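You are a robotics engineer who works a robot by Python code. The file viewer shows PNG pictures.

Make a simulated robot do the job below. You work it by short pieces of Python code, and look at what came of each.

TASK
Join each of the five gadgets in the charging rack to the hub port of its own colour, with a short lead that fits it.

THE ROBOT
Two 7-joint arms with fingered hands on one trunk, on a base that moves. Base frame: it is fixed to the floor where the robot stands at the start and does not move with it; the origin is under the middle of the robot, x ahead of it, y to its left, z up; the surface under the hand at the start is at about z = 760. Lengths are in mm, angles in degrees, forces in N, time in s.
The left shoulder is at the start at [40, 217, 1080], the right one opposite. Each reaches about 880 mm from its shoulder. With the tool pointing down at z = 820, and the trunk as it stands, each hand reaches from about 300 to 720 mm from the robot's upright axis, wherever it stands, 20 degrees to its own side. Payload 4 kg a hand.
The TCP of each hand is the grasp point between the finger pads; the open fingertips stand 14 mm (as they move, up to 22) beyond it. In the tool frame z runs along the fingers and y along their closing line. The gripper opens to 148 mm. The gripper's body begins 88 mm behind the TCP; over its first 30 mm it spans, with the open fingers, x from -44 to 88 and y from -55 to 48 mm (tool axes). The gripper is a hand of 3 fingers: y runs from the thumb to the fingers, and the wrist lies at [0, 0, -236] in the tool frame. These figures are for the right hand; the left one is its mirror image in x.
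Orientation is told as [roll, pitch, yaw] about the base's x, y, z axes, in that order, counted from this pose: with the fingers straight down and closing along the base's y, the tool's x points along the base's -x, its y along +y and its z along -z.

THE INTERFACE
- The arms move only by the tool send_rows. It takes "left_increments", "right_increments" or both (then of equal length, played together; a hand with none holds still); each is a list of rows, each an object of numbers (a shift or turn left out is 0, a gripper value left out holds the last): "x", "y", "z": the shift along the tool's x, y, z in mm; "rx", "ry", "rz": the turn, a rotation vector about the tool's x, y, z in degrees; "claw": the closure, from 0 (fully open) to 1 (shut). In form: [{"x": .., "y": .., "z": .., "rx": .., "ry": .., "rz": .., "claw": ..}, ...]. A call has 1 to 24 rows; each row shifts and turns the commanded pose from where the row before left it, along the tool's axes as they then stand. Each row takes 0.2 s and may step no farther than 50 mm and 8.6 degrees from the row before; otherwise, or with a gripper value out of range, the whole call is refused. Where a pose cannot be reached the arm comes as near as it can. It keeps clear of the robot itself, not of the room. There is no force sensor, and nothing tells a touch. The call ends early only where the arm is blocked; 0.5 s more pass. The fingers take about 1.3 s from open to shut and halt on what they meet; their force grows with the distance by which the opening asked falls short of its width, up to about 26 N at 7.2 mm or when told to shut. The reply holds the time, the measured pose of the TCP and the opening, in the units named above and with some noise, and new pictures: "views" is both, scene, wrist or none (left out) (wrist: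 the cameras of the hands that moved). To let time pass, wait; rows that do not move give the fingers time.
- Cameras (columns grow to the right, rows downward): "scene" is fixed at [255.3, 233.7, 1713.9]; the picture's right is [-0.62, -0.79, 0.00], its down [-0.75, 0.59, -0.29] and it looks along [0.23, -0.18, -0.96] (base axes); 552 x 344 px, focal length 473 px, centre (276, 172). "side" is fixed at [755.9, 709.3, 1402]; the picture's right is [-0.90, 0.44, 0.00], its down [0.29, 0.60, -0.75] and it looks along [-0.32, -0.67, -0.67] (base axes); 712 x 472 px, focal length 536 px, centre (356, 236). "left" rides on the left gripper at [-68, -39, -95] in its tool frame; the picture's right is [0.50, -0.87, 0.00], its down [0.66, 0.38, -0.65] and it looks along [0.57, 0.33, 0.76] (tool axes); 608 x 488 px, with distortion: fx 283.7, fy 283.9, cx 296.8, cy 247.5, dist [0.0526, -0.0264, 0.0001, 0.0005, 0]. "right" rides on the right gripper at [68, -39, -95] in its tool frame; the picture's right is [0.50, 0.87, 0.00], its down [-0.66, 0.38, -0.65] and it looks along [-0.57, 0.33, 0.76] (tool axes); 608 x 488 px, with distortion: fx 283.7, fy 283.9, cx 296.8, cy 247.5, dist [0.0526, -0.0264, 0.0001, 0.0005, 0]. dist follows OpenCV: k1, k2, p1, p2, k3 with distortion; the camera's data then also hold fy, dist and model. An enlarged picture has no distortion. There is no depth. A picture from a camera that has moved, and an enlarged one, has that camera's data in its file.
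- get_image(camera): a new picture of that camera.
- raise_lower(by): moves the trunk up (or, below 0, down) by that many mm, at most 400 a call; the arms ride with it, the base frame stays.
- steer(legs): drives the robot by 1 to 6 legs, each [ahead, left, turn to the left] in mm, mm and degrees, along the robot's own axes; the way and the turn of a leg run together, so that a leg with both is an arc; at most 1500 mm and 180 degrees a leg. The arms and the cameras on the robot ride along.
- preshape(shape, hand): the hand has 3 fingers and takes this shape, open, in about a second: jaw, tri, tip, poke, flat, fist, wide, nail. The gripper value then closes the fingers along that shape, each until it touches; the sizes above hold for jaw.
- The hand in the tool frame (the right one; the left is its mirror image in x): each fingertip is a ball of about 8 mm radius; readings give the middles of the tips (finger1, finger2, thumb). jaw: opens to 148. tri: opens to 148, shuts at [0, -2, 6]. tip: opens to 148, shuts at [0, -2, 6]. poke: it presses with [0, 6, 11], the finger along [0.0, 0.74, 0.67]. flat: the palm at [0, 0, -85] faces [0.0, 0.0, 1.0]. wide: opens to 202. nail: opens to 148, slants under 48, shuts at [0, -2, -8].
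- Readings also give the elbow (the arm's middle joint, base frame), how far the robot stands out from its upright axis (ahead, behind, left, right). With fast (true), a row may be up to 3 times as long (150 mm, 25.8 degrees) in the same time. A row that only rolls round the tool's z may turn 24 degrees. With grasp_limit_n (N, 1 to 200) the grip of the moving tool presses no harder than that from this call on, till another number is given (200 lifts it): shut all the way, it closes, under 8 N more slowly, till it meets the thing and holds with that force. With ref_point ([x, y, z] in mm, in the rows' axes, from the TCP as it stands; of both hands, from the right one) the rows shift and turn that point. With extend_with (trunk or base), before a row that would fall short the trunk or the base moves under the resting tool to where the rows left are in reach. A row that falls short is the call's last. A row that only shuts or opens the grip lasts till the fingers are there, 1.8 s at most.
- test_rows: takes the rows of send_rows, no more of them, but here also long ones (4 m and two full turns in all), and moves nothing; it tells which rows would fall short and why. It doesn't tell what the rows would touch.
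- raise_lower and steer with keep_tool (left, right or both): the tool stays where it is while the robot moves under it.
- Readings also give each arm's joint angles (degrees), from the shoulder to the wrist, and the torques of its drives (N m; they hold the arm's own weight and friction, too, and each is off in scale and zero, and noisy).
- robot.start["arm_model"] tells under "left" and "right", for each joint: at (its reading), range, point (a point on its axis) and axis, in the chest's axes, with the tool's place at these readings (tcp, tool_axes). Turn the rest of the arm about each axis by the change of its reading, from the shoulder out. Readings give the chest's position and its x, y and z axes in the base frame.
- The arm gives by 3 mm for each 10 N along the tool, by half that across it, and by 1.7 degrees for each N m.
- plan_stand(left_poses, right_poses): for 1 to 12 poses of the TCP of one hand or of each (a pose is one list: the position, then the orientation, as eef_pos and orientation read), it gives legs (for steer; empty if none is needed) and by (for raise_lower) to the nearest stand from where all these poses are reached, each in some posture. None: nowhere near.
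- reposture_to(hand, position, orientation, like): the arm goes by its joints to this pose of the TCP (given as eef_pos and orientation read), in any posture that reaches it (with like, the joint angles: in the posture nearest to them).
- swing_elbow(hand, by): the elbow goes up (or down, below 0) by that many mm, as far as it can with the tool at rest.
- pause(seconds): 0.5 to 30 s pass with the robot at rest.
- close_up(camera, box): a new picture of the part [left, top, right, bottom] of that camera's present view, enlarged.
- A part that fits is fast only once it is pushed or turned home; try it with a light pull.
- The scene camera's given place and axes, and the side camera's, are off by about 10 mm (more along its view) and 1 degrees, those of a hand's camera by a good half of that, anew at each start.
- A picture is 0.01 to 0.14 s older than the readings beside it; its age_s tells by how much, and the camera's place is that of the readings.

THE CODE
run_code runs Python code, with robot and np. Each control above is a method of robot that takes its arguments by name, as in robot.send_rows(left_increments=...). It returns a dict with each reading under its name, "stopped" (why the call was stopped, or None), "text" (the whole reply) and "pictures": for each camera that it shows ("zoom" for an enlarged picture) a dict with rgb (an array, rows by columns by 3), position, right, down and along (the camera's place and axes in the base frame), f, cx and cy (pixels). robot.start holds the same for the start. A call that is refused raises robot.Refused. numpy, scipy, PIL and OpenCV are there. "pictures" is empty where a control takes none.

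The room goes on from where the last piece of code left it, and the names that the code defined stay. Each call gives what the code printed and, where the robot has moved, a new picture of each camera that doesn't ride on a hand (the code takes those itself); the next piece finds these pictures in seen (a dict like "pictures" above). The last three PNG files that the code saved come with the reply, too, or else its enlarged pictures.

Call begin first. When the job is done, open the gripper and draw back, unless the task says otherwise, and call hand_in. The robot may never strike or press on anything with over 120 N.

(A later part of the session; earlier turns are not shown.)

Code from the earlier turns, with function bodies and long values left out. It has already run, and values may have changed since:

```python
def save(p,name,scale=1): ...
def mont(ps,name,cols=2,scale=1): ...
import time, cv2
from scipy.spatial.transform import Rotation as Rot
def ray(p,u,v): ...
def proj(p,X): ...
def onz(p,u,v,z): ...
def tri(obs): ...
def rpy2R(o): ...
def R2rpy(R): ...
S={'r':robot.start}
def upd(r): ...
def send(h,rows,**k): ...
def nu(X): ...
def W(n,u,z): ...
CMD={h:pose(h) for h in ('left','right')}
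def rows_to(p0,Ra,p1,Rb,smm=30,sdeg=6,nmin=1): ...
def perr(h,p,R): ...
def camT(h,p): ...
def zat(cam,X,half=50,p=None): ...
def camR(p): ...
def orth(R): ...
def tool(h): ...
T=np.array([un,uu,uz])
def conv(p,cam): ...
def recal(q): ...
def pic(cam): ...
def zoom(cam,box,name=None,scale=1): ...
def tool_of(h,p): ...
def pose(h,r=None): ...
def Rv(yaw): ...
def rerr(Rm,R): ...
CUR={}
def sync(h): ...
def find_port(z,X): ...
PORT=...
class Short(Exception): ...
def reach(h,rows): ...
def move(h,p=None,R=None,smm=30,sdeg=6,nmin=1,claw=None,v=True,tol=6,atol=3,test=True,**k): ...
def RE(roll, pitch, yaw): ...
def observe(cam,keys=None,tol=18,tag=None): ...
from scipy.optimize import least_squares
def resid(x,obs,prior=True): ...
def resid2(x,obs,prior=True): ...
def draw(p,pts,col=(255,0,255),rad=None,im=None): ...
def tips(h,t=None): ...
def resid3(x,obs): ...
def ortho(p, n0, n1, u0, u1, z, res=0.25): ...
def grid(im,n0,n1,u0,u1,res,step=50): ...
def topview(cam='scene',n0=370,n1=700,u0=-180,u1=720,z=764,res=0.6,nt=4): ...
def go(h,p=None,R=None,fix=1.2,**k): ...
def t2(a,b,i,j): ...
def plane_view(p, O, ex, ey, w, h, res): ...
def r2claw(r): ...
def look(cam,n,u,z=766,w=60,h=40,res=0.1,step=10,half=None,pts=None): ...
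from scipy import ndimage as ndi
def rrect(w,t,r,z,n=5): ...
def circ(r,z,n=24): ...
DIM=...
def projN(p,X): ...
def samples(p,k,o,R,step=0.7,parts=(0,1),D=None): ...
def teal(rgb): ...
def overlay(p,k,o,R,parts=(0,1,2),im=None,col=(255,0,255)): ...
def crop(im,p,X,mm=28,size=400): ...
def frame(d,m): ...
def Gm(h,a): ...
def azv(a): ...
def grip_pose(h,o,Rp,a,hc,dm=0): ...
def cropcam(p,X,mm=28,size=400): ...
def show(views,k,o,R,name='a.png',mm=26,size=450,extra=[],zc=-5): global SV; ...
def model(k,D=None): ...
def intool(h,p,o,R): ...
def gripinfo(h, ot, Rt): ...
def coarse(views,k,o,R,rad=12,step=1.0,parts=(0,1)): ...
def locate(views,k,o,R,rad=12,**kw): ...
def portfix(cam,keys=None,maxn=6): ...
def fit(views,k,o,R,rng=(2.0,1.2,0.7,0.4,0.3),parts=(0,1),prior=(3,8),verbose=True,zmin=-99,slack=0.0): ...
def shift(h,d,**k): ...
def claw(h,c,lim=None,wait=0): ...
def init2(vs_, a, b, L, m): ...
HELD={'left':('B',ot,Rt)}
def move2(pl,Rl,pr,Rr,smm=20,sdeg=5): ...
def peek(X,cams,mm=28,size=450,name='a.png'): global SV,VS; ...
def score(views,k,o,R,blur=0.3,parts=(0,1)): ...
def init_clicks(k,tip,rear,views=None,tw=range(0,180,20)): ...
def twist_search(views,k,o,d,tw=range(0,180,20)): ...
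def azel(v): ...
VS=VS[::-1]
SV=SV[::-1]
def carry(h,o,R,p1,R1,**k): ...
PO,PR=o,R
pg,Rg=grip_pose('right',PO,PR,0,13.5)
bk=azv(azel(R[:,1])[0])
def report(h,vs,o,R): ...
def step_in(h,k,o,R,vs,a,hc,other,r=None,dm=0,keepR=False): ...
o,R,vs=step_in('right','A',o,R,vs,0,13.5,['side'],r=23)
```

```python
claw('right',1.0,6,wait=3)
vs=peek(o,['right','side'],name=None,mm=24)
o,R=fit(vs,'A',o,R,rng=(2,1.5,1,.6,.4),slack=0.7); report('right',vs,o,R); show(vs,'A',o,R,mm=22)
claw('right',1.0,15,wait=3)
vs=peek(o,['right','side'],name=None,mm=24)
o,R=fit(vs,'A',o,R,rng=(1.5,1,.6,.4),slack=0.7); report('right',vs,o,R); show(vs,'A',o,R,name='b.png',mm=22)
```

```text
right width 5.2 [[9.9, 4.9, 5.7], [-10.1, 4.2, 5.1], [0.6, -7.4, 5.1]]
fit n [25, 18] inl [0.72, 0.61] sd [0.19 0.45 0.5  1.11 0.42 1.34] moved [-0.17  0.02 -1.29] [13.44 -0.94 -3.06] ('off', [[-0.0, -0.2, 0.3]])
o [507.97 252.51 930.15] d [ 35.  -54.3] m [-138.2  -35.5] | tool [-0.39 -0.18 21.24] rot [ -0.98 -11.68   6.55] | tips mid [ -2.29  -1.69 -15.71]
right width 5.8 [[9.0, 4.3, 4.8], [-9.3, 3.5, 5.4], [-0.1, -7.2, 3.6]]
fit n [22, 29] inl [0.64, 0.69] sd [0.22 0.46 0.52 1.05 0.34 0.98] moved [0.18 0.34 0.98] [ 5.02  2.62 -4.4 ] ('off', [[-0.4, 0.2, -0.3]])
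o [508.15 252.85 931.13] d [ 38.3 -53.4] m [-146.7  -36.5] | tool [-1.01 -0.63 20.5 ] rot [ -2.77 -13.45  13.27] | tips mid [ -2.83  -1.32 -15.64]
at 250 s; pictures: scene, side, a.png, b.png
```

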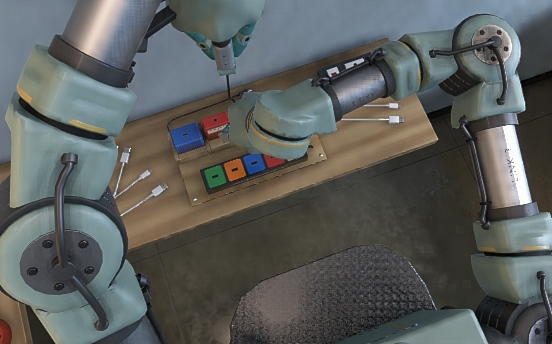

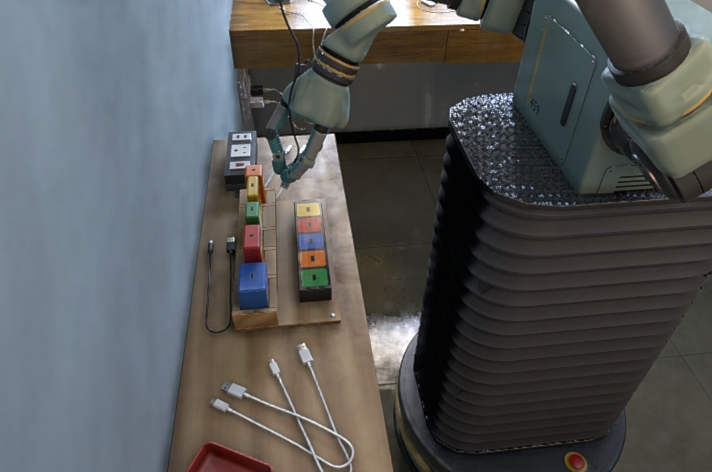

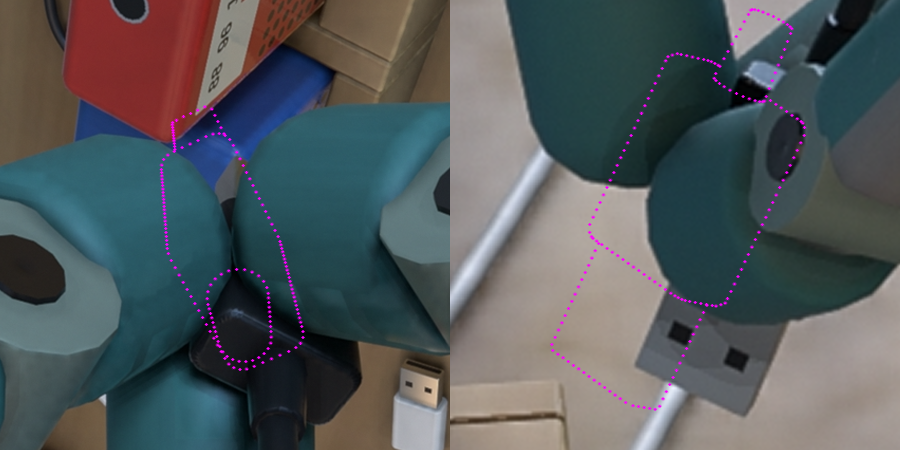

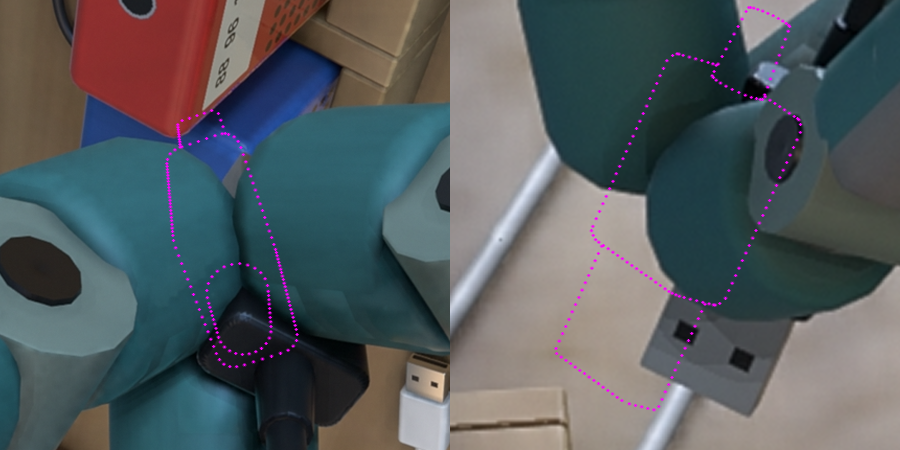

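```python
def pnp_init(k,corr,o,R):
    """corr: list of (view, plug point, pixel)"""
    def res(x):
        R2=Rot.from_rotvec(np.radians(x[3:])).as_matrix()@R; out=[]
        for p,X,c in corr:
            s=p['f']/np.linalg.norm(o-p['position']); out+=list((proj(p,R2@np.array(X,float)+o+x[:3])-c)/s/0.3)
        return np.r_[out,x[:3]/15,x[3:]/25]
    so=least_squares(res,np.zeros(6)); x=so.x; print('pnp rms',np.sqrt(np.mean(res(x)[:-6]**2))*0.3)
    return o+x[:3],Rot.from_rotvec(np.radians(x[3:])).as_matrix()@R
sx=np.sign(proj(SV[1],o+R[:,0]*5)[0]-proj(SV[1],o)[0])
o,R=pnp_init('A',[(SV[1],(-3*sx,-2.25,6.6),(236,332)),(SV[1],(3*sx,-2.25,6.6),(291,359)),(SV[1],(-6*sx,-2.25,12),(190,367)),(SV[1],(6*sx,-2.25,12),(301,416)),(SV[0],(0,0,-20),(282,372)),(SV[0],(0,0,-27.5),(288,440))],PO,PR)
o,R=fit(vs,'A',o,R,rng=(1,.7,.5,.4),slack=0.7,parts=(0,1)); ot,Rt=report('right',vs,o,R); print(gripinfo('right',ot,Rt)); show(vs,'A',o,R,name='b.png',mm=22)
```

```text
pnp rms 0.2811101871922124
fit n [33, 58] inl [0.79, 0.86] sd [0.13 0.46 0.37 0.74 0.42 0.63] moved [ 0.41  0.11 -0.62] [-3.39  0.67 -2.53] ('off', [[-0.3, -0.2, 0.1]])
o [500.21 253.44 928.99] d [  4.8 -66.7] m [-106.5   -8.9] | tool [ 0.62  7.3  18.89] rot [ -3.5    6.66 -28.48] | tips mid [  6.69   0.9  -14.48]
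[[  2.85  10.03 -13.01]
 [  3.16  -8.21 -14.75]
 [ 14.06   0.88 -15.69]]
at 250 s; pictures: b.png
```

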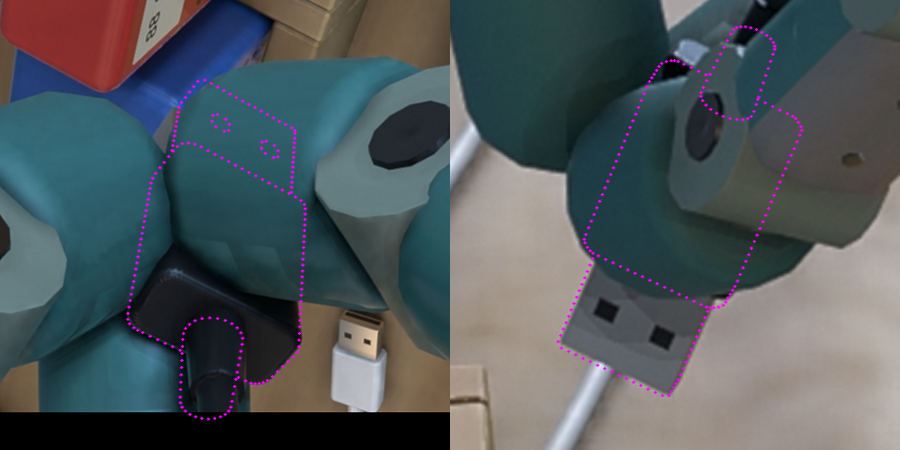

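```python
def fixed_tool(h,verbose=True,**k):
    d,used,sd=portfix(h,**k); t=tool(h)
    if verbose: print(h,'fix',d,used,sd)
    return t[0]+d,t[1],d
def xform(p,tp,tR,d=0):
    q={a:b for a,b in p.items() if not isinstance(a,tuple)}; q['position']=tR.T@(p['position']+d-tp); q['right'],q['down'],q['along']=(tR.T@camR(p)).T; return q
def tviews(h,cams,mm=24):
    k,ot,Rt=HELD[h]; tp,tR,d=fixed_tool(h); X=tp+tR@(ot-Rt[:,2]*2); out=[]
    for c in cams:
        dd=d if c==h else (fixed_tool(c)[2] if c in('left','right') else 0)
        out.append(xform(peek(X-dd,[c],mm=mm,name=None)[0],tp,tR,dd))
    return out
def refit(h,views,rng=(1.2,.8,.5,.3),name='a.png',slack=0.15,**kw):
    k,ot,Rt=HELD[h]; ot,Rt=fit(views,k,ot,Rt,rng=rng,slack=slack,**kw); HELD[h]=(k,ot,Rt)
    print(h,'held',ot,'axis',Rt[:,2],'m',azel(Rt[:,1]),'tip',ot+Rt[:,2]*DIM[k]['ml'])
    if name: show(views,k,ot,Rt,name=name,mm=20,size=400,zc=0)
def hand_for(h,tip,m_az,d=(0,0,-1)):
    k,ot,Rt=HELD[h]; Rp=frame(d,azv(m_az)); R=Rp@Rt.T
    return np.array(tip,float)-R@(ot+Rt[:,2]*DIM[k]['ml']),R
HELD['right']=('A',ot,Rt)
TV=tviews('right',['right','side'])
pr,Rr=hand_for('right',PORT['hr']+[0,0,75],180); print(pr,R2rpy(Rr))
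move2((480,380,1080),Rv(90),(480,225,930),Rot.from_rotvec([np.radians(15),0,0]).as_matrix()@Rv(40),smm=15)
move2((500,390,1020),Rv(60),pr,Rot.from_rotvec([np.radians(15),0,0]).as_matrix()@Rr,smm=15)
TV+=tviews('right',['right','side'])
refit('right',TV)
```

```text
right fix [-1.12  0.32 -0.36] ['gg', 'gr', 'hr', 'hb', 'ho'] [0.03 0.05 0.09]
[466.49 194.52 902.72] [-1.75 -7.24  1.59]
left [ 478.61  377.21 1080.98] j [122.5, 30.2, -95.8, 90.5, -105.8, 124.8, 17.9] 5.6
right [479.98 226.72 927.95] j [89.7, 20.9, -75.1, 99.6, -120.5, 108.9, 94.0] 5.3
left [ 501.34  390.54 1019.18] j [116.8, 32.7, -98.7, 93.0, -106.2, 115.9, -8.8] 4.7
right [465.34 194.94 904.15] j [83.8, 25.9, -71.5, 112.0, -132.7, 113.3, 136.3] 5.3
right fix [-0.08 -0.88  0.85] ['hy', 'hr', 'hb', 'ho', 'gr', 'hg'] [0.04 0.05 0.07]
fit n [30, 52, 30, 25] inl [0.87, 0.87, 0.93, 0.48] sd [0.09 0.1  0.1  0.26 0.3  0.44] moved [-0.4  -0.31 -0.69] [-0.39 -3.6   0.56] ('off', [[0.0, -0.8, -0.0], [0.1, 0.0, 0.1], [0.0, -0.0, -0.0]])
right held [ 0.22  6.99 18.21] axis [0.06 0.04 1.  ] m [ 1.9 -3.7] tip [ 0.98  7.45 30.18]
at 257 s; pictures: scene, side, a.png
```

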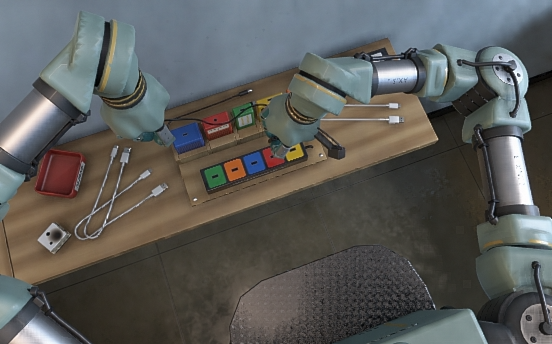

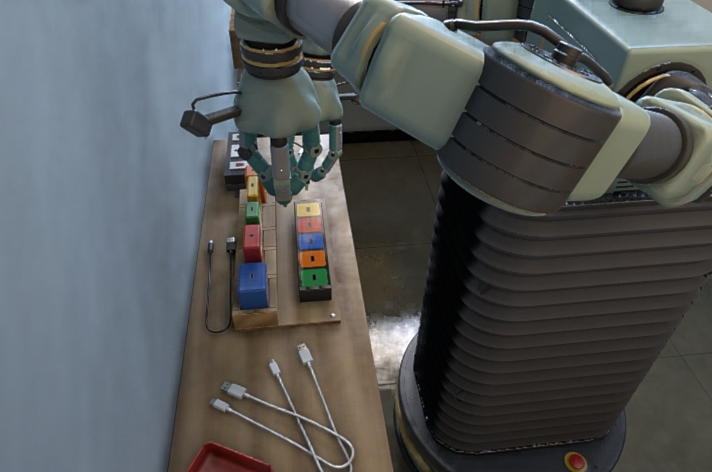

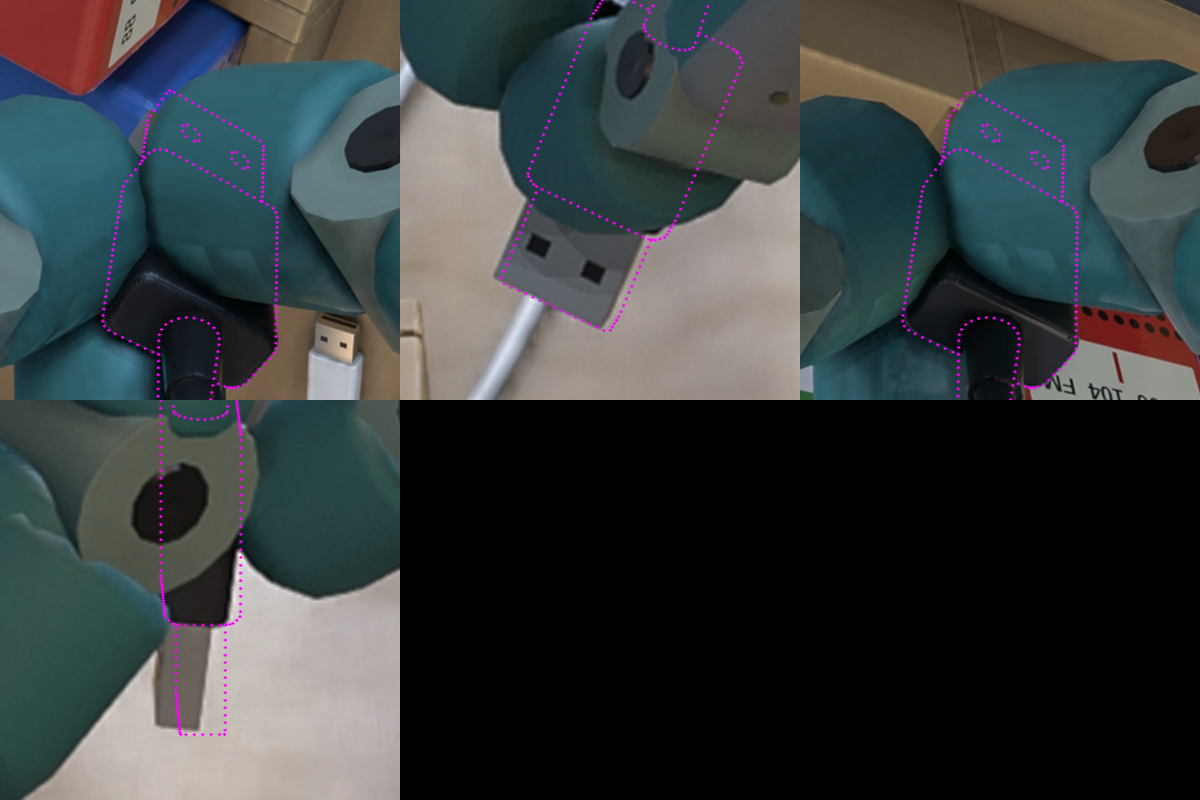

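```python
def tilt(az,t,R): # lean the fingers toward azimuth az by t degrees
    return Rot.from_rotvec(np.cross([0,0,-1.],azv(az))*np.radians(t)).as_matrix()@R
go('left',(400,380,980),tilt(-65,20,Rv(110)),smm=15,fix=5)
go('left',(385,350,900),tilt(-62,50,Rv(148)),smm=15,fix=5)
pr,Rr=hand_for('right',PORT['hr']+[0,0,45],180)
go('right',pr,Rr,smm=10)
TV2=tviews('right',['right','side','left'])
show(TV2,*HELD['right'],mm=20,size=450,zc=0)
save(pic('left'),'b.png')
```

```text
left at [399.95 378.74 981.73] err [-0.05 -1.26  1.73] [ 0.09  0.33 -0.23] j [101.4, 51.5, -77.7, 127.8, -106.2, 99.5, 68.2]
left at [386.68 352.81 898.86] err [ 1.68  2.81 -1.14] [ 0.02 -0.3  -0.  ] j [64.1, 67.1, -66.7, 144.5, -125.3, 56.9, 122.0]
right at [466.72 195.09 872.33] err [-0.65  0.14  0.2 ] [ 0.24 -0.09  0.36] j [89.2, 17.6, -83.8, 103.4, -134.5, 120.3, 131.9]
right fix [0.2  0.93 0.41] ['hy', 'hr', 'gy', 'gr', 'gb'] [0.05 0.03 0.05]
left fix [ 0.06 -1.11  0.36] ['hg', 'ho', 'hb', 'hr', 'hy'] [0.1  0.15 0.08]
at 265 s; pictures: scene, side, a.png, b.png
```

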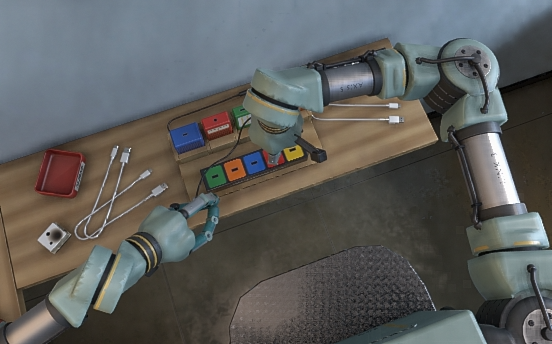

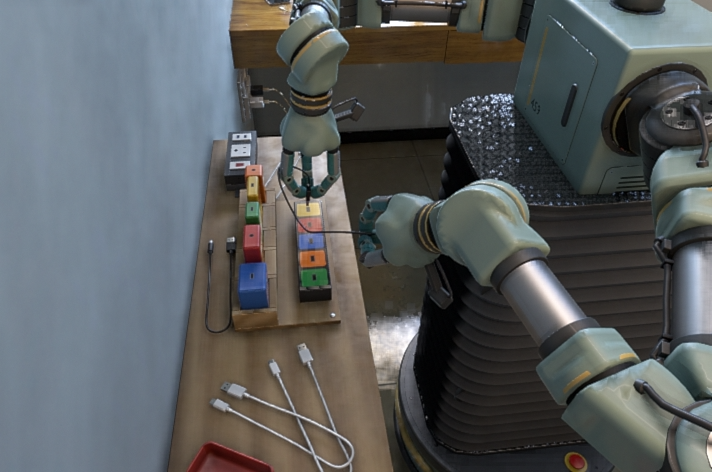

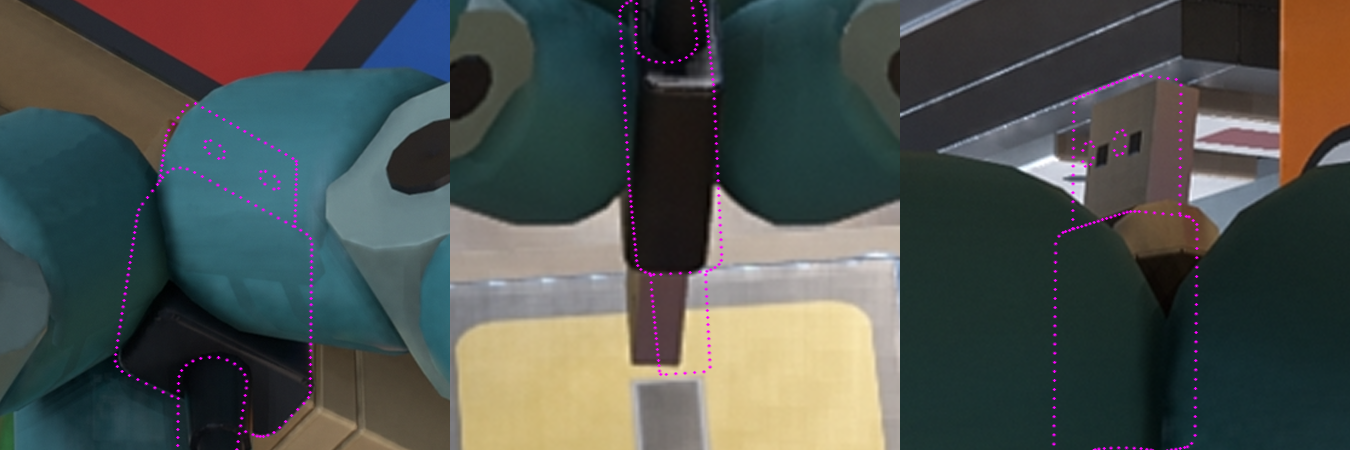

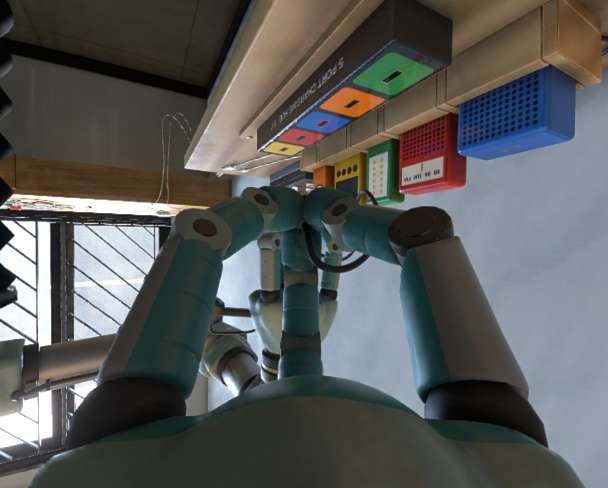

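```python
def search(views,k,o,R,sp=1.5,sa=4,N=3000,iters=7,pivot=-8,parts=(0,1),wm=1.5,seed=0):
    rs=np.random.RandomState(seed); pre=[]
    for p in views:
        s=p['f']/np.linalg.norm(o-p['position']); sm=samples(p,k,o,R,step=1.0,parts=parts)
        tm=ndi.binary_opening(teal(cv2.GaussianBlur(np.ascontiguousarray(p['rgb']),(0,0),1.5)),iterations=2)
        tm=ndi.binary_erosion(tm,iterations=max(1,int(0.3*s)))
        pre.append((p,s,np.array([q[0] for q in sm]),np.array([q[1] for q in sm]),np.array([1 if q[2]==1 else wm for q in sm]),tm))
    mu=np.zeros(6); C=np.diag([sp]*3+[sa]*3)**2.; sc0=np.array([sp]*3+[sa]*3,float); pv=np.array([0,0,pivot])
    for it in range(iters):
        blur=max(0.15,0.5*0.75**it); xs=rs.multivariate_normal(mu,C,N)
        if k=='B': xs[:,5]=0
        Rs=Rot.from_rotvec(np.radians(xs[:,3:])).as_matrix(); tot=np.zeros(N)
        for p,s,X,Nn,w,tm in pre:
            sg=max(1,blur*s); g=cv2.GaussianBlur(np.sqrt(p['rgb'].astype('float32')+8)*16,(0,0),sg)
            gx=cv2.Sobel(g,cv2.CV_32F,1,0)/8*sg; gy=cv2.Sobel(g,cv2.CV_32F,0,1)/8*sg; gx[tm]=0; gy[tm]=0
            Y=(np.einsum('nij,mj->nmi',Rs,X-pv)+pv+xs[:,None,:3])@R.T+o; uv=np.round(projN(p,Y.reshape(-1,3))).astype(int); H,Wd=tm.shape
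            i,j=np.clip(uv[:,1],0,H-1).reshape(N,-1),np.clip(uv[:,0],0,Wd-1).reshape(N,-1); a,b=gx[i,j],gy[i,j]
            e=np.minimum(np.linalg.norm(a*Nn[:,:1]+b*Nn[:,1:],axis=2),10)-0.8*np.minimum(np.linalg.norm(a*Nn[:,1:]-b*Nn[:,:1],axis=2),10)
            tot+=(e*w).sum(1)/w.sum()
        tot-=0.02*((xs/sc0)**2).sum(1)
        el=xs[np.argsort(-tot)[:max(20,N//60)]]; mu=el.mean(0); C=np.cov(el.T)*1.5+1e-4*np.eye(6)
    b=xs[tot.argmax()]; Rb=Rot.from_rotvec(np.radians(b[3:])).as_matrix()
    print('search',b,'%.1f'%(tot.max()/len(views)))
    return o+R@(pv-Rb@pv+b[:3]),R@Rb
def refit(h,views,rng=(.6,.4,.3),name='a.png',slack=0.15,sp=1.5,sa=4,**kw):
    k,ot,Rt=HELD[h]
    if sp: ot,Rt=search(views,k,ot,Rt,sp,sa)
    ot,Rt=fit(views,k,ot,Rt,rng=rng,slack=slack,**kw); HELD[h]=(k,ot,Rt)
    print(h,'held',ot,'axis',Rt[:,2],'m',azel(Rt[:,1]),'tip',ot+Rt[:,2]*DIM[k]['ml'])
    if name: show(views,k,ot,Rt,name=name,mm=20,size=400,zc=0)
t0=time.time()
refit('right',TV2); print(time.time()-t0)
```

```text
search [ 0.35 -0.43 -0.    5.7   1.44 -1.36] 3.1
fit n [36, 105, 69] inl [1.0, 0.8, 0.7] sd [0.11 0.07 0.13 0.24 0.12 0.28] moved [-0.04 -0.06 -0.34] [-0.01 -0.2   2.33] ('off', [[0.1, 0.0, 0.0], [0.1, -0.1, 0.3]])
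right held [-1.03  6.35 17.92] axis [-0.04  0.01  1.  ] m [3.  2.2] tip [-1.5   6.46 29.91]
6.409488677978516
at 265 s; pictures: a.png
```

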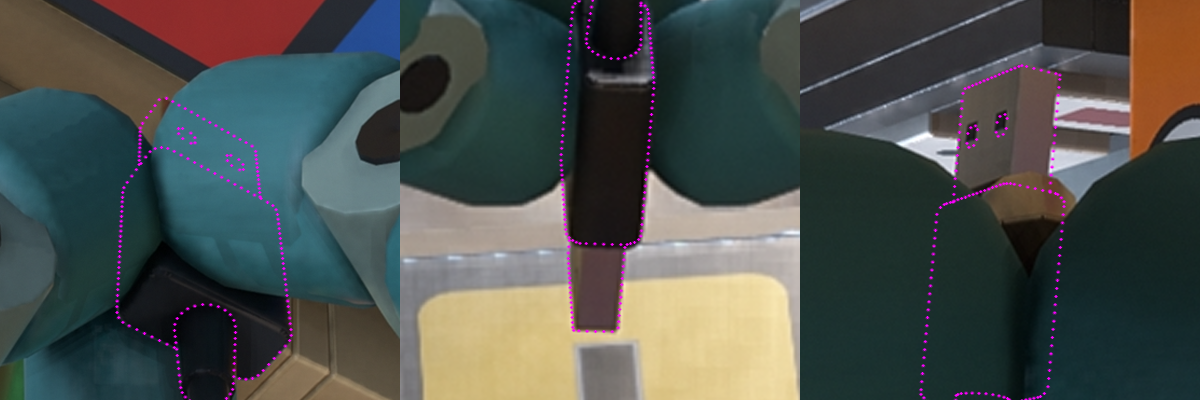

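```python
def plug_state(h,port,t=None):
    k,ot,Rt=HELD[h]; tp,tR=t if t is not None else fixed_tool(h,verbose=False)[:2]
    Rp=tR@Rt; tip=tp+tR@(ot+Rt[:,2]*DIM[k]['ml'])
    Rd=frame((0,0,-1),azv(180) if Rp[0,1]<0 else azv(0))
    if k=='B':
        ax=np.cross([0,0,-1.],Rp[:,2]); a=np.degrees(ax)
    else: a=rerr(Rp,Rd)
    return tip-PORT[port],a,(tp,tR),tip
def servo(h,port,height,n=4,tol=0.2,atol=0.35,smm=6,bias=(0,0),gain=1.0):
    for i in range(n+1):
        e,a,(tp,tR),tip=plug_state(h,port); de=np.array([bias[0],bias[1],height])-e
        print(' tip-port',e,'ang',a)
        if i==n or (np.linalg.norm(de[:2])<tol and abs(de[2])<0.6 and np.linalg.norm(a)<atol): break
        dR=Rot.from_rotvec(-np.radians(a)*(np.linalg.norm(a)>0.2)).as_matrix()
        p1=tip+de*(gain if np.linalg.norm(de)<2 else 1)+dR@(tp-tip); CMD[h]=(tp,tR)
        move(h,p1,dR@tR,smm=smm,sdeg=3,v=False,tol=8)
    return e,a
servo('right','hr',10,n=5)
TV3=tviews('right',['right','side','left'])
refit('right',TV3,sp=0.6,sa=1.5); print(plug_state('right','hr')[:2])
```

```text
tip-port [ 2.05  0.32 46.09] ang [-1.14 -6.04 -0.62]
 tip-port [-0.25 -1.11 10.68] ang [-0.02 -0.14 -0.  ]
 tip-port [-0.16  0.22  9.13] ang [ 0.02 -0.19 -0.09]
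 tip-port [ 0.29 -0.01 10.7 ] ang [-0.51 -0.01 -0.14]
 tip-port [-0.58 -0.18 10.32] ang [ 0.31  0.15 -0.08]
 tip-port [ 0.05 -0.17 10.23] ang [ 0.2   0.14 -0.15]
right fix [-0.48  1.27  0.13] ['hy', 'gr', 'gb'] [0.06 0.05 0.05]
left fix [ 0.08 -1.12  0.36] ['hg', 'ho', 'hb', 'hr', 'hy'] [0.1  0.15 0.08]
search [-0.07  0.21  0.42  0.46 -0.05  0.63] 4.2
fit n [36, 111, 140] inl [0.89, 0.73, 0.94] sd [0.15 0.07 0.16 0.14 0.11 0.29] moved [-0.69  0.15  0.12] [0.49 0.01 0.2 ] ('off', [[0.7, -0.0, -0.0], [-3.5, -8.7, 2.8]])
right held [-1.59  6.58 18.47] axis [-0.05  0.    1.  ] m [3.8 2.7] tip [-2.16  6.59 30.45]
(array([ 0.68, -0.  ,  9.66]), array([-0.24, -0.34, -0.95]))
at 270 s; pictures: scene, side, a.png
```

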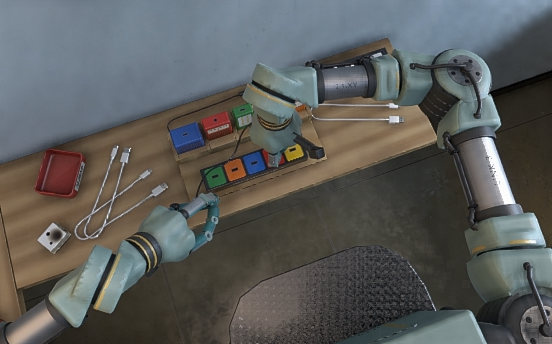

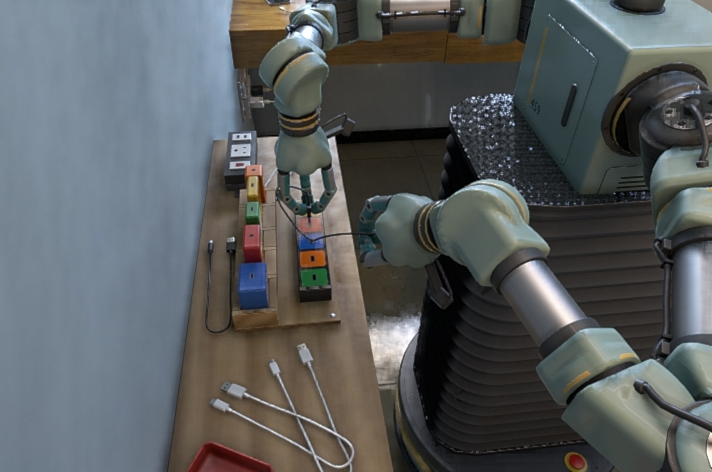

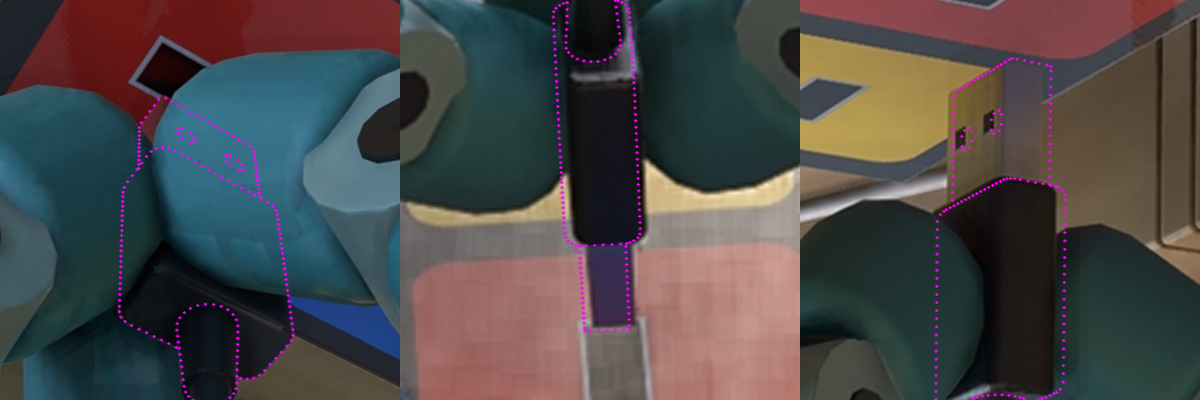

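```python
def rob(r,c): return np.sign(r)*c*np.sqrt(np.log1p((r/c)**2))
def fit(views,k,o,R,rng=(2.0,1.2,0.7,0.4,0.3),parts=(0,1),prior=(3,8),verbose=True,zmin=-99,zmax=99,slack=0.0,Rp=None):
    np.random.seed(0); o0=o.copy(); Rp=R.copy() if Rp is None else Rp
    pre=[]; off=np.zeros((len(views),3))
    for p in views:
        s=p['f']/np.linalg.norm(o-p['position']); g=cv2.GaussianBlur(np.sqrt(p['rgb'].astype('float32')+8)*16,(0,0),max(0.8,0.07*s))
        tm=ndi.binary_opening(teal(cv2.GaussianBlur(np.ascontiguousarray(p['rgb']),(0,0),1.5)),iterations=2)
        pre.append((s,g,tm))
    for rr in rng:
        meas=[]
        for iv,(p,(s,g,tm)) in enumerate(zip(views,pre)):
            oo=o+off[iv]
            sm=[q for q in samples(p,k,oo,R,parts=parts) if zmin<q[0][2]<zmax]
            if not sm: continue
            X=np.array([q[0] for q in sm]); N=np.array([q[1] for q in sm]); uv=projN(p,X@R.T+oo)
            cen=projN(p,np.array([[0,0,np.clip(x[2],-15,4)] for x in X])@R.T+oo)
            ts=np.arange(-int(rr*s+2),int(rr*s+2)+1,1.0); Q=uv[:,None]+ts[None,:,None]*N[:,None]
            prof=cv2.remap(g,Q[...,0].astype('float32'),Q[...,1].astype('float32'),cv2.INTER_LINEAR,borderMode=cv2.BORDER_REPLICATE)
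            gr=np.linalg.norm(np.gradient(prof,axis=1),axis=2); sc=gr*np.exp(-0.5*(ts/(rr*s*0.9+1))**2); j=sc[:,1:-1].argmax(1)+1
            ii=np.arange(len(j)); a,b,c=gr[ii,j-1],gr[ii,j],gr[ii,j+1]; dj=np.clip(0.5*(a-c)/np.minimum(a-2*b+c,-1e-6),-.5,.5)
            sg=np.sign(((cen-uv)*N).sum(1)); ins=uv+N*sg[:,None]*0.5*s
            H,Wd=tm.shape; ok=(uv[:,0]>3)&(uv[:,0]<Wd-4)&(uv[:,1]>3)&(uv[:,1]<H-4)
            ok&=~tm[np.clip(ins[:,1].astype(int),0,H-1),np.clip(ins[:,0].astype(int),0,Wd-1)]
            ok&=(b*max(1,0.07*s)>1.5)&(b>=a)&(b>=c)
            w=np.clip(b*max(1,0.07*s)/6,0,1)*np.array([1.0 if q[2]!=1 else 0.6 for q in sm])*min(1,(s/8)**0.5)
            meas.append((iv,p,s,X[ok],N[ok],(uv+N*(ts[j]+dj)[:,None])[ok],w[ok]))
        nv=len(views)-1 if slack else 0
        def res(x,raw=False):
            R2=Rot.from_rotvec(np.radians(x[3:6])).as_matrix()@R; o2=o+x[:3]
            of=np.vstack([np.zeros((1,3)),x[6:].reshape(-1,3)]) if nv else off
            out=[((projN(p,X@R2.T+o2+of[iv])-Y)*N).sum(1)/s for iv,p,s,X,N,Y,w in meas]
            if raw: return out
            out=[rob(r,max(0.12,rr*0.3))*m[6]/0.2 for r,m in zip(out,meas)]
            ex=[(o2-o0)/prior[0],rerr(R2,Rp)/prior[1]]
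            if k=='B': ex.append([x[3:6]@R[:,2]*10])
            if nv: ex.append(x[6:]/slack)
            return np.concatenate(out+ex)
        so=least_squares(res,np.r_[np.zeros(6),off[1:].ravel()[:3*nv]],max_nfev=30); x=so.x; rr_=res(x,True)
        o=o+x[:3]; R=Rot.from_rotvec(np.radians(x[3:6])).as_matrix()@R
        if nv: off[1:]=x[6:].reshape(-1,3)
    if verbose:
        J=so.jac; sd=np.sqrt(np.diag(np.linalg.inv(J.T@J+1e-9*np.eye(len(x)))))[:6]
        print('fit n',[len(m[3]) for m in meas],'inl',[round(float(np.mean(abs(r)<0.15)),2) for r in rr_],'sd',sd,'moved',o-o0,rerr(R,Rp),('off',off[1:].round(1).tolist()) if nv else '')
    return o,R
refit('right',TV3,sp=0.6,sa=1.5,slack=0.1); print(plug_state('right','hr')[:2])
def servo(h,port,height,n=4,tol=0.2,atol=0.8,smm=6,bias=(0,0),gain=0.8):
    for i in range(n+1):
        e,a,(tp,tR),tip=plug_state(h,port); de=np.array([bias[0],bias[1],height])-e
        print(' tip-port',e,'ang',a)
        if i==n or (np.linalg.norm(de[:2])<tol and abs(de[2])<0.7 and np.linalg.norm(a)<atol): break
        dR=Rot.from_rotvec(-np.radians(a)*(np.linalg.norm(a)>atol)).as_matrix()
        p1=tip+de*(gain if np.linalg.norm(de)<2 else 1)+dR@(tp-tip); CMD[h]=(tp,tR)
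        move(h,p1,dR@tR,smm=smm,sdeg=3,v=False,tol=8)
    return e,a
servo('right','hr',2.5,n=5)
TV3=tviews('right',['right','side','left'])
refit('right',TV3,sp=0,slack=0.1); print(plug_state('right','hr')[:2])
```

```text
search [ 0.3   0.77 -0.15  0.27 -0.42  0.22] 4.2
fit n [28, 104, 110] inl [0.5, 0.48, 0.63] sd [0.08 0.08 0.11 0.33 0.23 0.52] moved [-0.01  0.09 -0.04] [-0.07  0.03 -0.97] ('off', [[0.0, 0.0, 0.0], [0.0, -0.0, 0.0]])
right held [-0.85  6.49 18.31] axis [-0.05  0.01  1.  ] m [3.1 2.9] tip [-1.47  6.6  30.3 ]
(array([ 0.  , -0.03,  9.85]), array([ 0.28, -0.56, -0.21]))
 tip-port [ 0.   -0.03  9.85] ang [ 0.28 -0.56 -0.21]
 tip-port [-0.84  0.75  2.14] ang [ 0.36 -0.5  -0.19]
 tip-port [-0.39 -0.24  1.44] ang [ 0.43 -0.66 -0.19]
 tip-port [ 0.39 -1.07  3.31] ang [-0.61 -0.12  0.17]
 tip-port [0.41 0.46 1.71] ang [-0.6  -0.17  0.23]
 tip-port [0.38 0.47 1.79] ang [-0.6  -0.17  0.22]
right fix [0.72 0.74 0.22] ['hy', 'gr', 'gb'] [0.06 0.05 0.05]
left fix [-0.73 -0.31  0.95] ['hg', 'ho', 'hr', 'hy'] [0.11 0.15 0.08]
fit n [26, 117, 127] inl [0.58, 0.63, 0.67] sd [0.08 0.07 0.1  0.33 0.23 0.46] moved [ 0.15 -0.11 -0.18] [0.22 0.03 0.11] ('off', [[-0.1, 0.0, 0.0], [0.1, -0.1, 0.0]])
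right held [-0.7   6.37 18.13] axis [-0.05  0.01  1.  ] m [3.2 2.9] tip [-1.31  6.44 30.12]
(array([0.24, 0.3 , 1.98]), array([-0.83, -0.15,  0.11]))
at 275 s; pictures: scene, side, a.png
```

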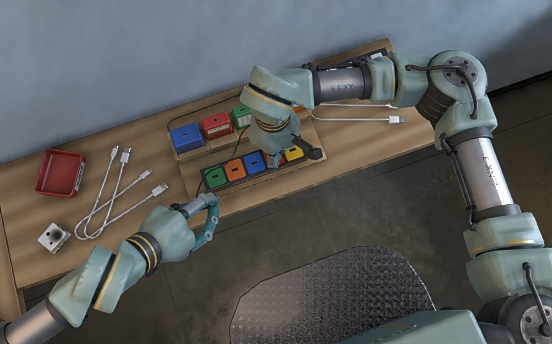

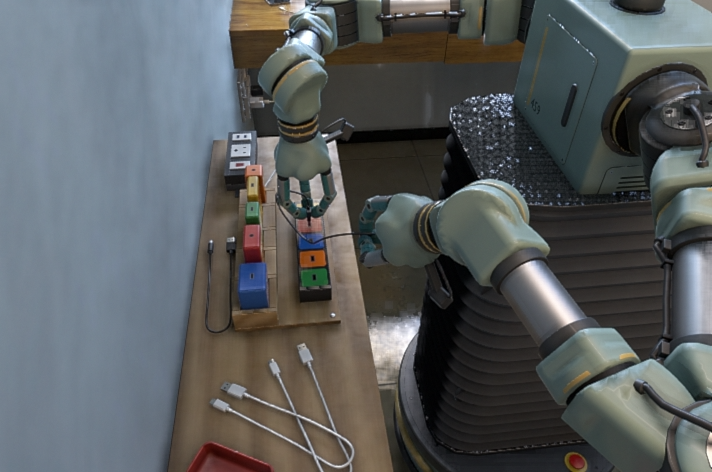

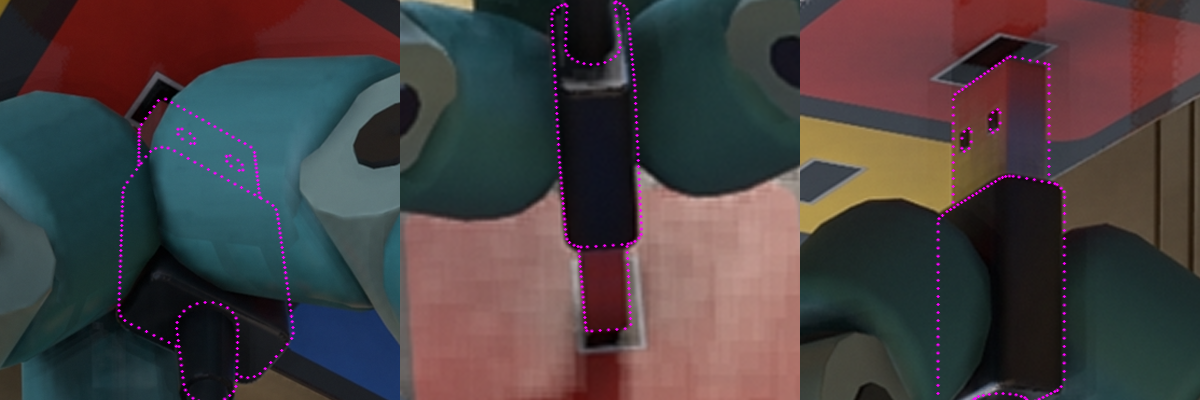

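```python
def down(h,port,dz,lat=(0,0),smm=2):
    CMD[h]=tool(h)
    move(h,CMD[h][0]+[lat[0],lat[1],-dz],smm=smm,v=False,test=False,tol=15,atol=6)
    e,a,_,_=plug_state(h,port); print('down',dz,'tip-port',e,'ang',a,S['r'][h+'_gripper_width']); return e
e=down('right','hr',2.0)
e=down('right','hr',2.5)
TV3=tviews('right',['right','side','left']); show(TV3,*HELD['right'],mm=20,size=400,zc=0)
```

```text
down 2.0 tip-port [-0.22 -0.21  1.15] ang [-0.77 -0.13  0.07] 5.3
down 2.5 tip-port [ 0.38  0.01 -1.39] ang [-0.78 -0.1   0.1 ] 5.3
right fix [-0.8   0.27  1.56] ['hy', 'gr', 'gb'] [0.06 0.05 0.05]
left fix [-0.24 -0.84  0.46] ['hg', 'ho'] [0.33 0.37 0.25]
at 277 s; pictures: scene, side, a.png
```

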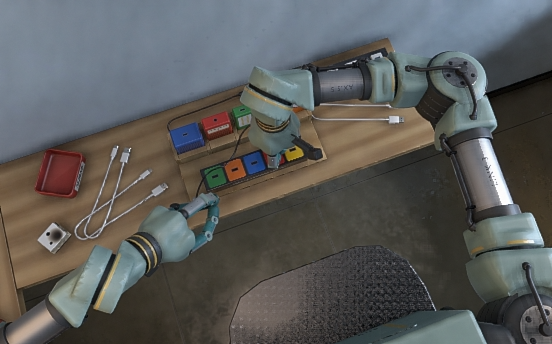

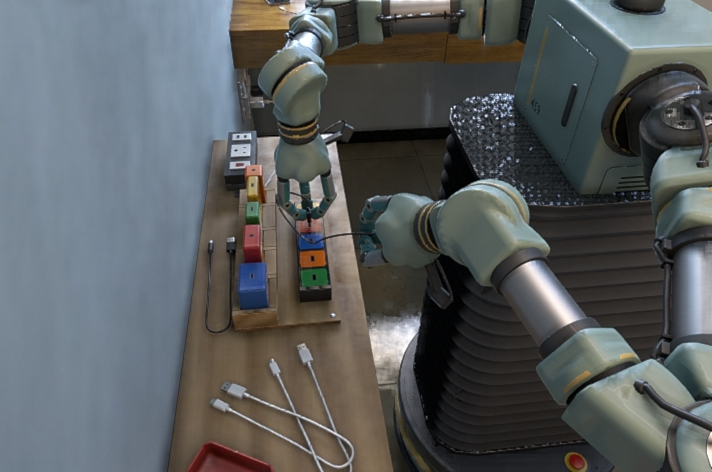

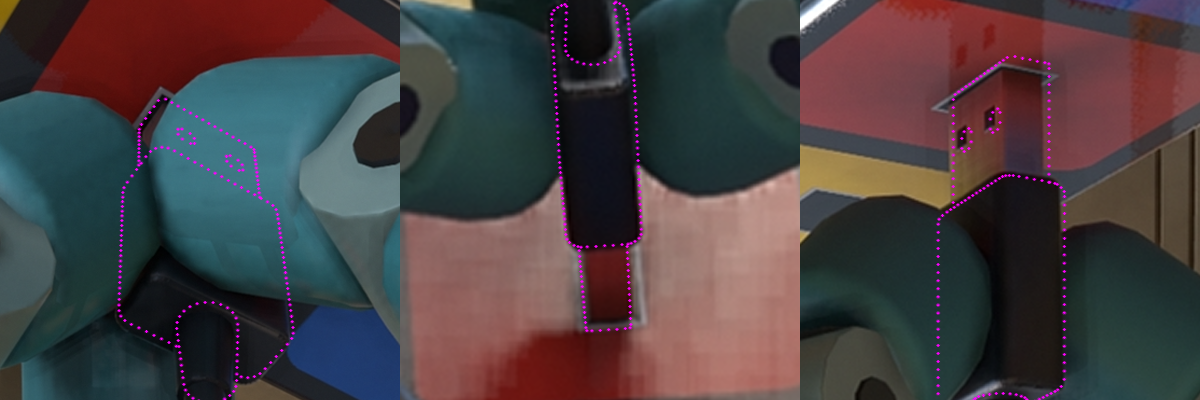

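```python
for i in range(4):
    e=down('right','hr',3.0)
    print(S['r']['right_joint torques'])
TV3=tviews('right',['right','side','left']); show(TV3,*HELD['right'],mm=20,size=400,zc=0)
```

```text
down 3.0 tip-port [ 0.76  0.14 -3.42] ang [-0.7  -0.12  0.06] 5.4
[12.87, 0.82, 4.56, 0.54, -0.2, -0.25, 0.12]
down 3.0 tip-port [ 0.98  0.24 -6.16] ang [-0.76 -0.23  0.08] 5.5
[12.75, 0.96, 4.26, 0.29, -0.23, -0.38, 0.1]
down 3.0 tip-port [ 1.03  0.41 -7.35] ang [-0.61 -0.3   0.12] 5.7
[11.74, 0.05, 3.58, 0.15, -0.19, -0.44, 0.14]
down 3.0 tip-port [ 1.2   0.18 -8.43] ang [-0.68 -0.2   0.05] 5.7
[10.62, 0.03, 2.61, -0.04, -0.44, -0.84, 0.07]
right fix [ 0.55 -0.19 -0.66] ['hy', 'gr'] [0.07 0.05 0.07]
left fix [-0.91  0.82  0.16] ['hg', 'ho', 'hb'] [0.2  0.24 0.15]
at 281 s; pictures: scene, side, a.png
```

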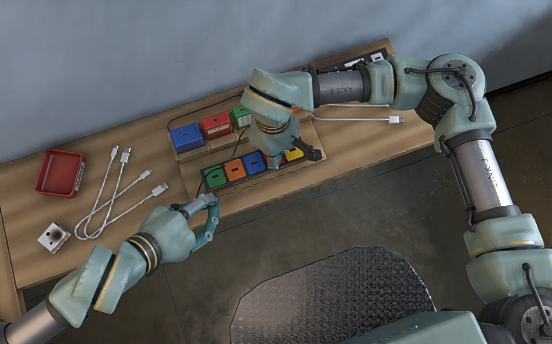

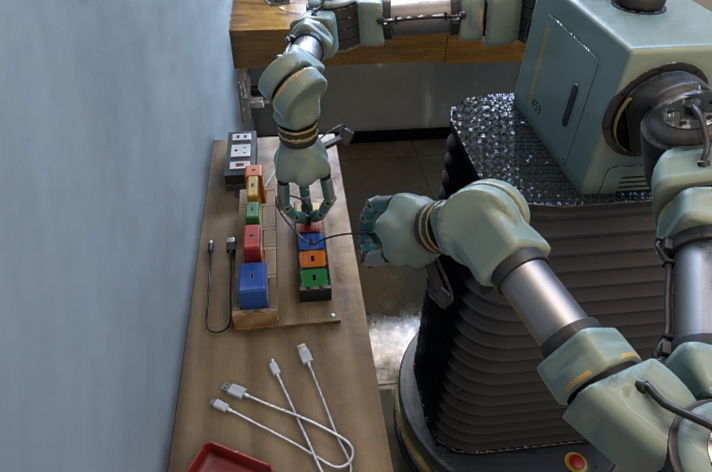

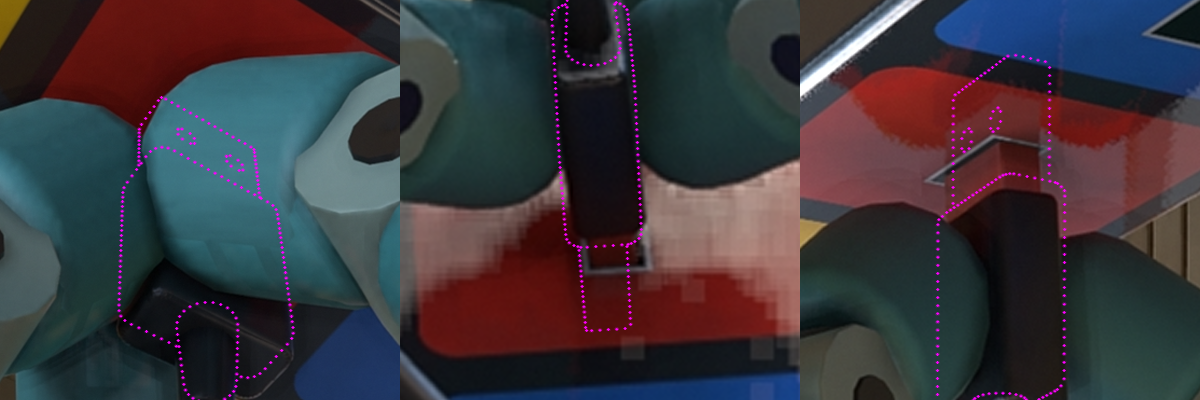

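```python
AM=robot.start['arm_model']
def fk(h,q=None,r=None):
    r=r or S['r']; m=AM[h]; q=np.array(r[h+'_joint angles'] if q is None else q); Rc=T@np.array(r['chest axes']).T; pc=T@np.array(r['chest position'])
    Rr=np.eye(3); t=np.zeros(3); ax=[]; pt=[]
    for a,p,d in zip(m['axis'],m['point'],q-np.array(m['at'])):
        a=np.array(a); p=np.array(p); ax.append(Rc@Rr@a); pt.append(Rc@(Rr@p+t)+pc)
        Ri=Rot.from_rotvec(a/np.linalg.norm(a)*np.radians(d)).as_matrix(); t=Rr@(p-Ri@p)+t; Rr=Rr@Ri
    return Rc@(Rr@np.array(m['tcp'])+t)+pc,np.array(ax),np.array(pt)
def force(h,tau0):
    p,ax,pt=fk(h); J=np.cross(ax,p-pt)/1000; w=1/np.array([.7,.6,.4,.5,.12,.12,.1])
    return -np.linalg.lstsq(J*w[:,None],(np.array(S['r'][h+'_joint torques'])-tau0)*w,rcond=None)[0]
print(fk('right')[0],tool('right')[0])
tau0=np.array([12.87,0.82,4.56,0.54,-0.2,-0.25,0.12]); print(force('right',tau0))
claw('right',1.0,26,wait=2)
for lat in ((-0.8,0),(0,0)):
    e=down('right','hr',2.5,lat=lat); print(force('right',tau0))
TV3=tviews('right',['right','side','left']); show(TV3,*HELD['right'],mm=20,size=400,zc=0)
```

```text
[466.64 193.63 820.2 ] [469.22 195.77 819.18]
[-1.32 -2.27  7.51]
right width 6.0 [[8.3, 3.8, 3.8], [-8.7, 0.6, 4.1], [-1.0, -5.0, 3.1]]
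down 2.5 tip-port [  0.78  -0.24 -10.06] ang [-0.67 -0.26  0.09] 6.0
[-1.01 -2.33  8.46]
down 2.5 tip-port [  0.12  -0.45 -13.17] ang [-0.79 -0.26  0.08] 5.8
[-1.05 -1.91  5.88]
right fix [0.05 0.16 0.03] ['hy'] [0.48 0.06 0.88]
left fix [-0.6   0.53 -0.08] ['hg', 'ho', 'hb'] [0.2  0.24 0.15]
at 284 s; pictures: scene, side, a.png
```

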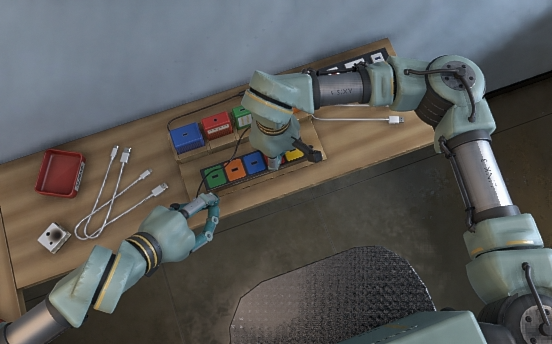

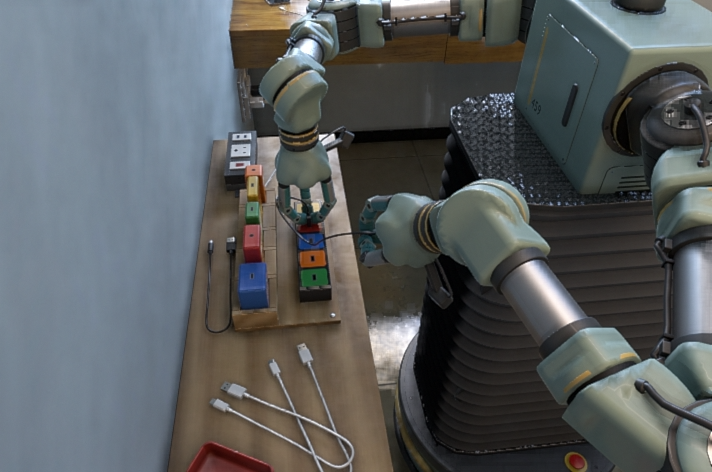

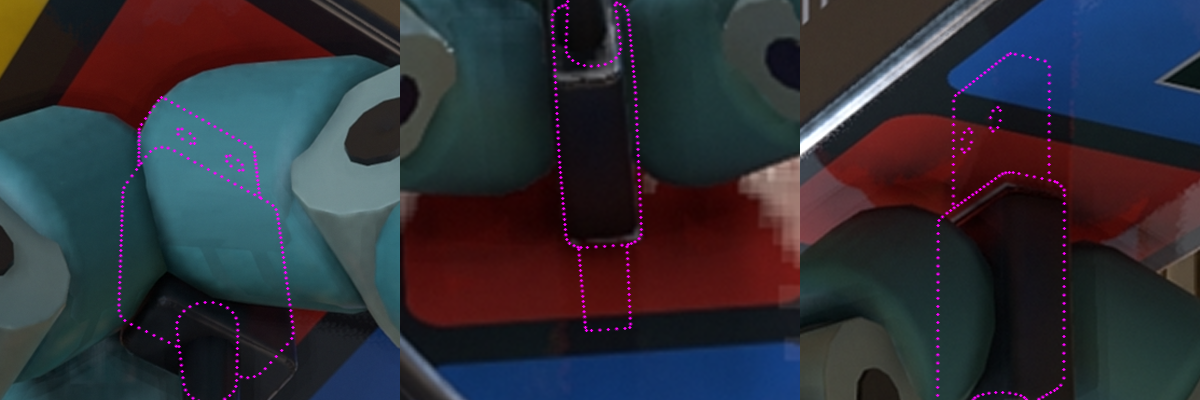

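```python
e=down('right','hr',2.5); print(force('right',tau0))
def seat(port,k,cams,name='a.png',mm=18):
    X=PORT[port]; vs=[]
    for c in cams:
        d=fixed_tool(c,verbose=False)[2] if c in('left','right') else 0
        q=peek(X+[0,0,6]-d,[c],mm=mm,name=None)[0]; q['position']=q['position']+d; vs.append(q)
    R=frame((0,0,-1),azv(180)); sv=[cropcam(p,X+[0,0,6],mm,400) for p in vs]
    mont([overlay(q,k,X,R,parts=(1,)) for q in sv]+sv,name,cols=len(sv)); return vs
seat('hr','A',['side','left'])
```

```text
down 2.5 tip-port [  0.44  -0.39 -14.68] ang [-0.7  -0.29  0.02] 5.8
[-1.34 -3.72 10.1 ]
at 285 s; pictures: scene, side, a.png
```

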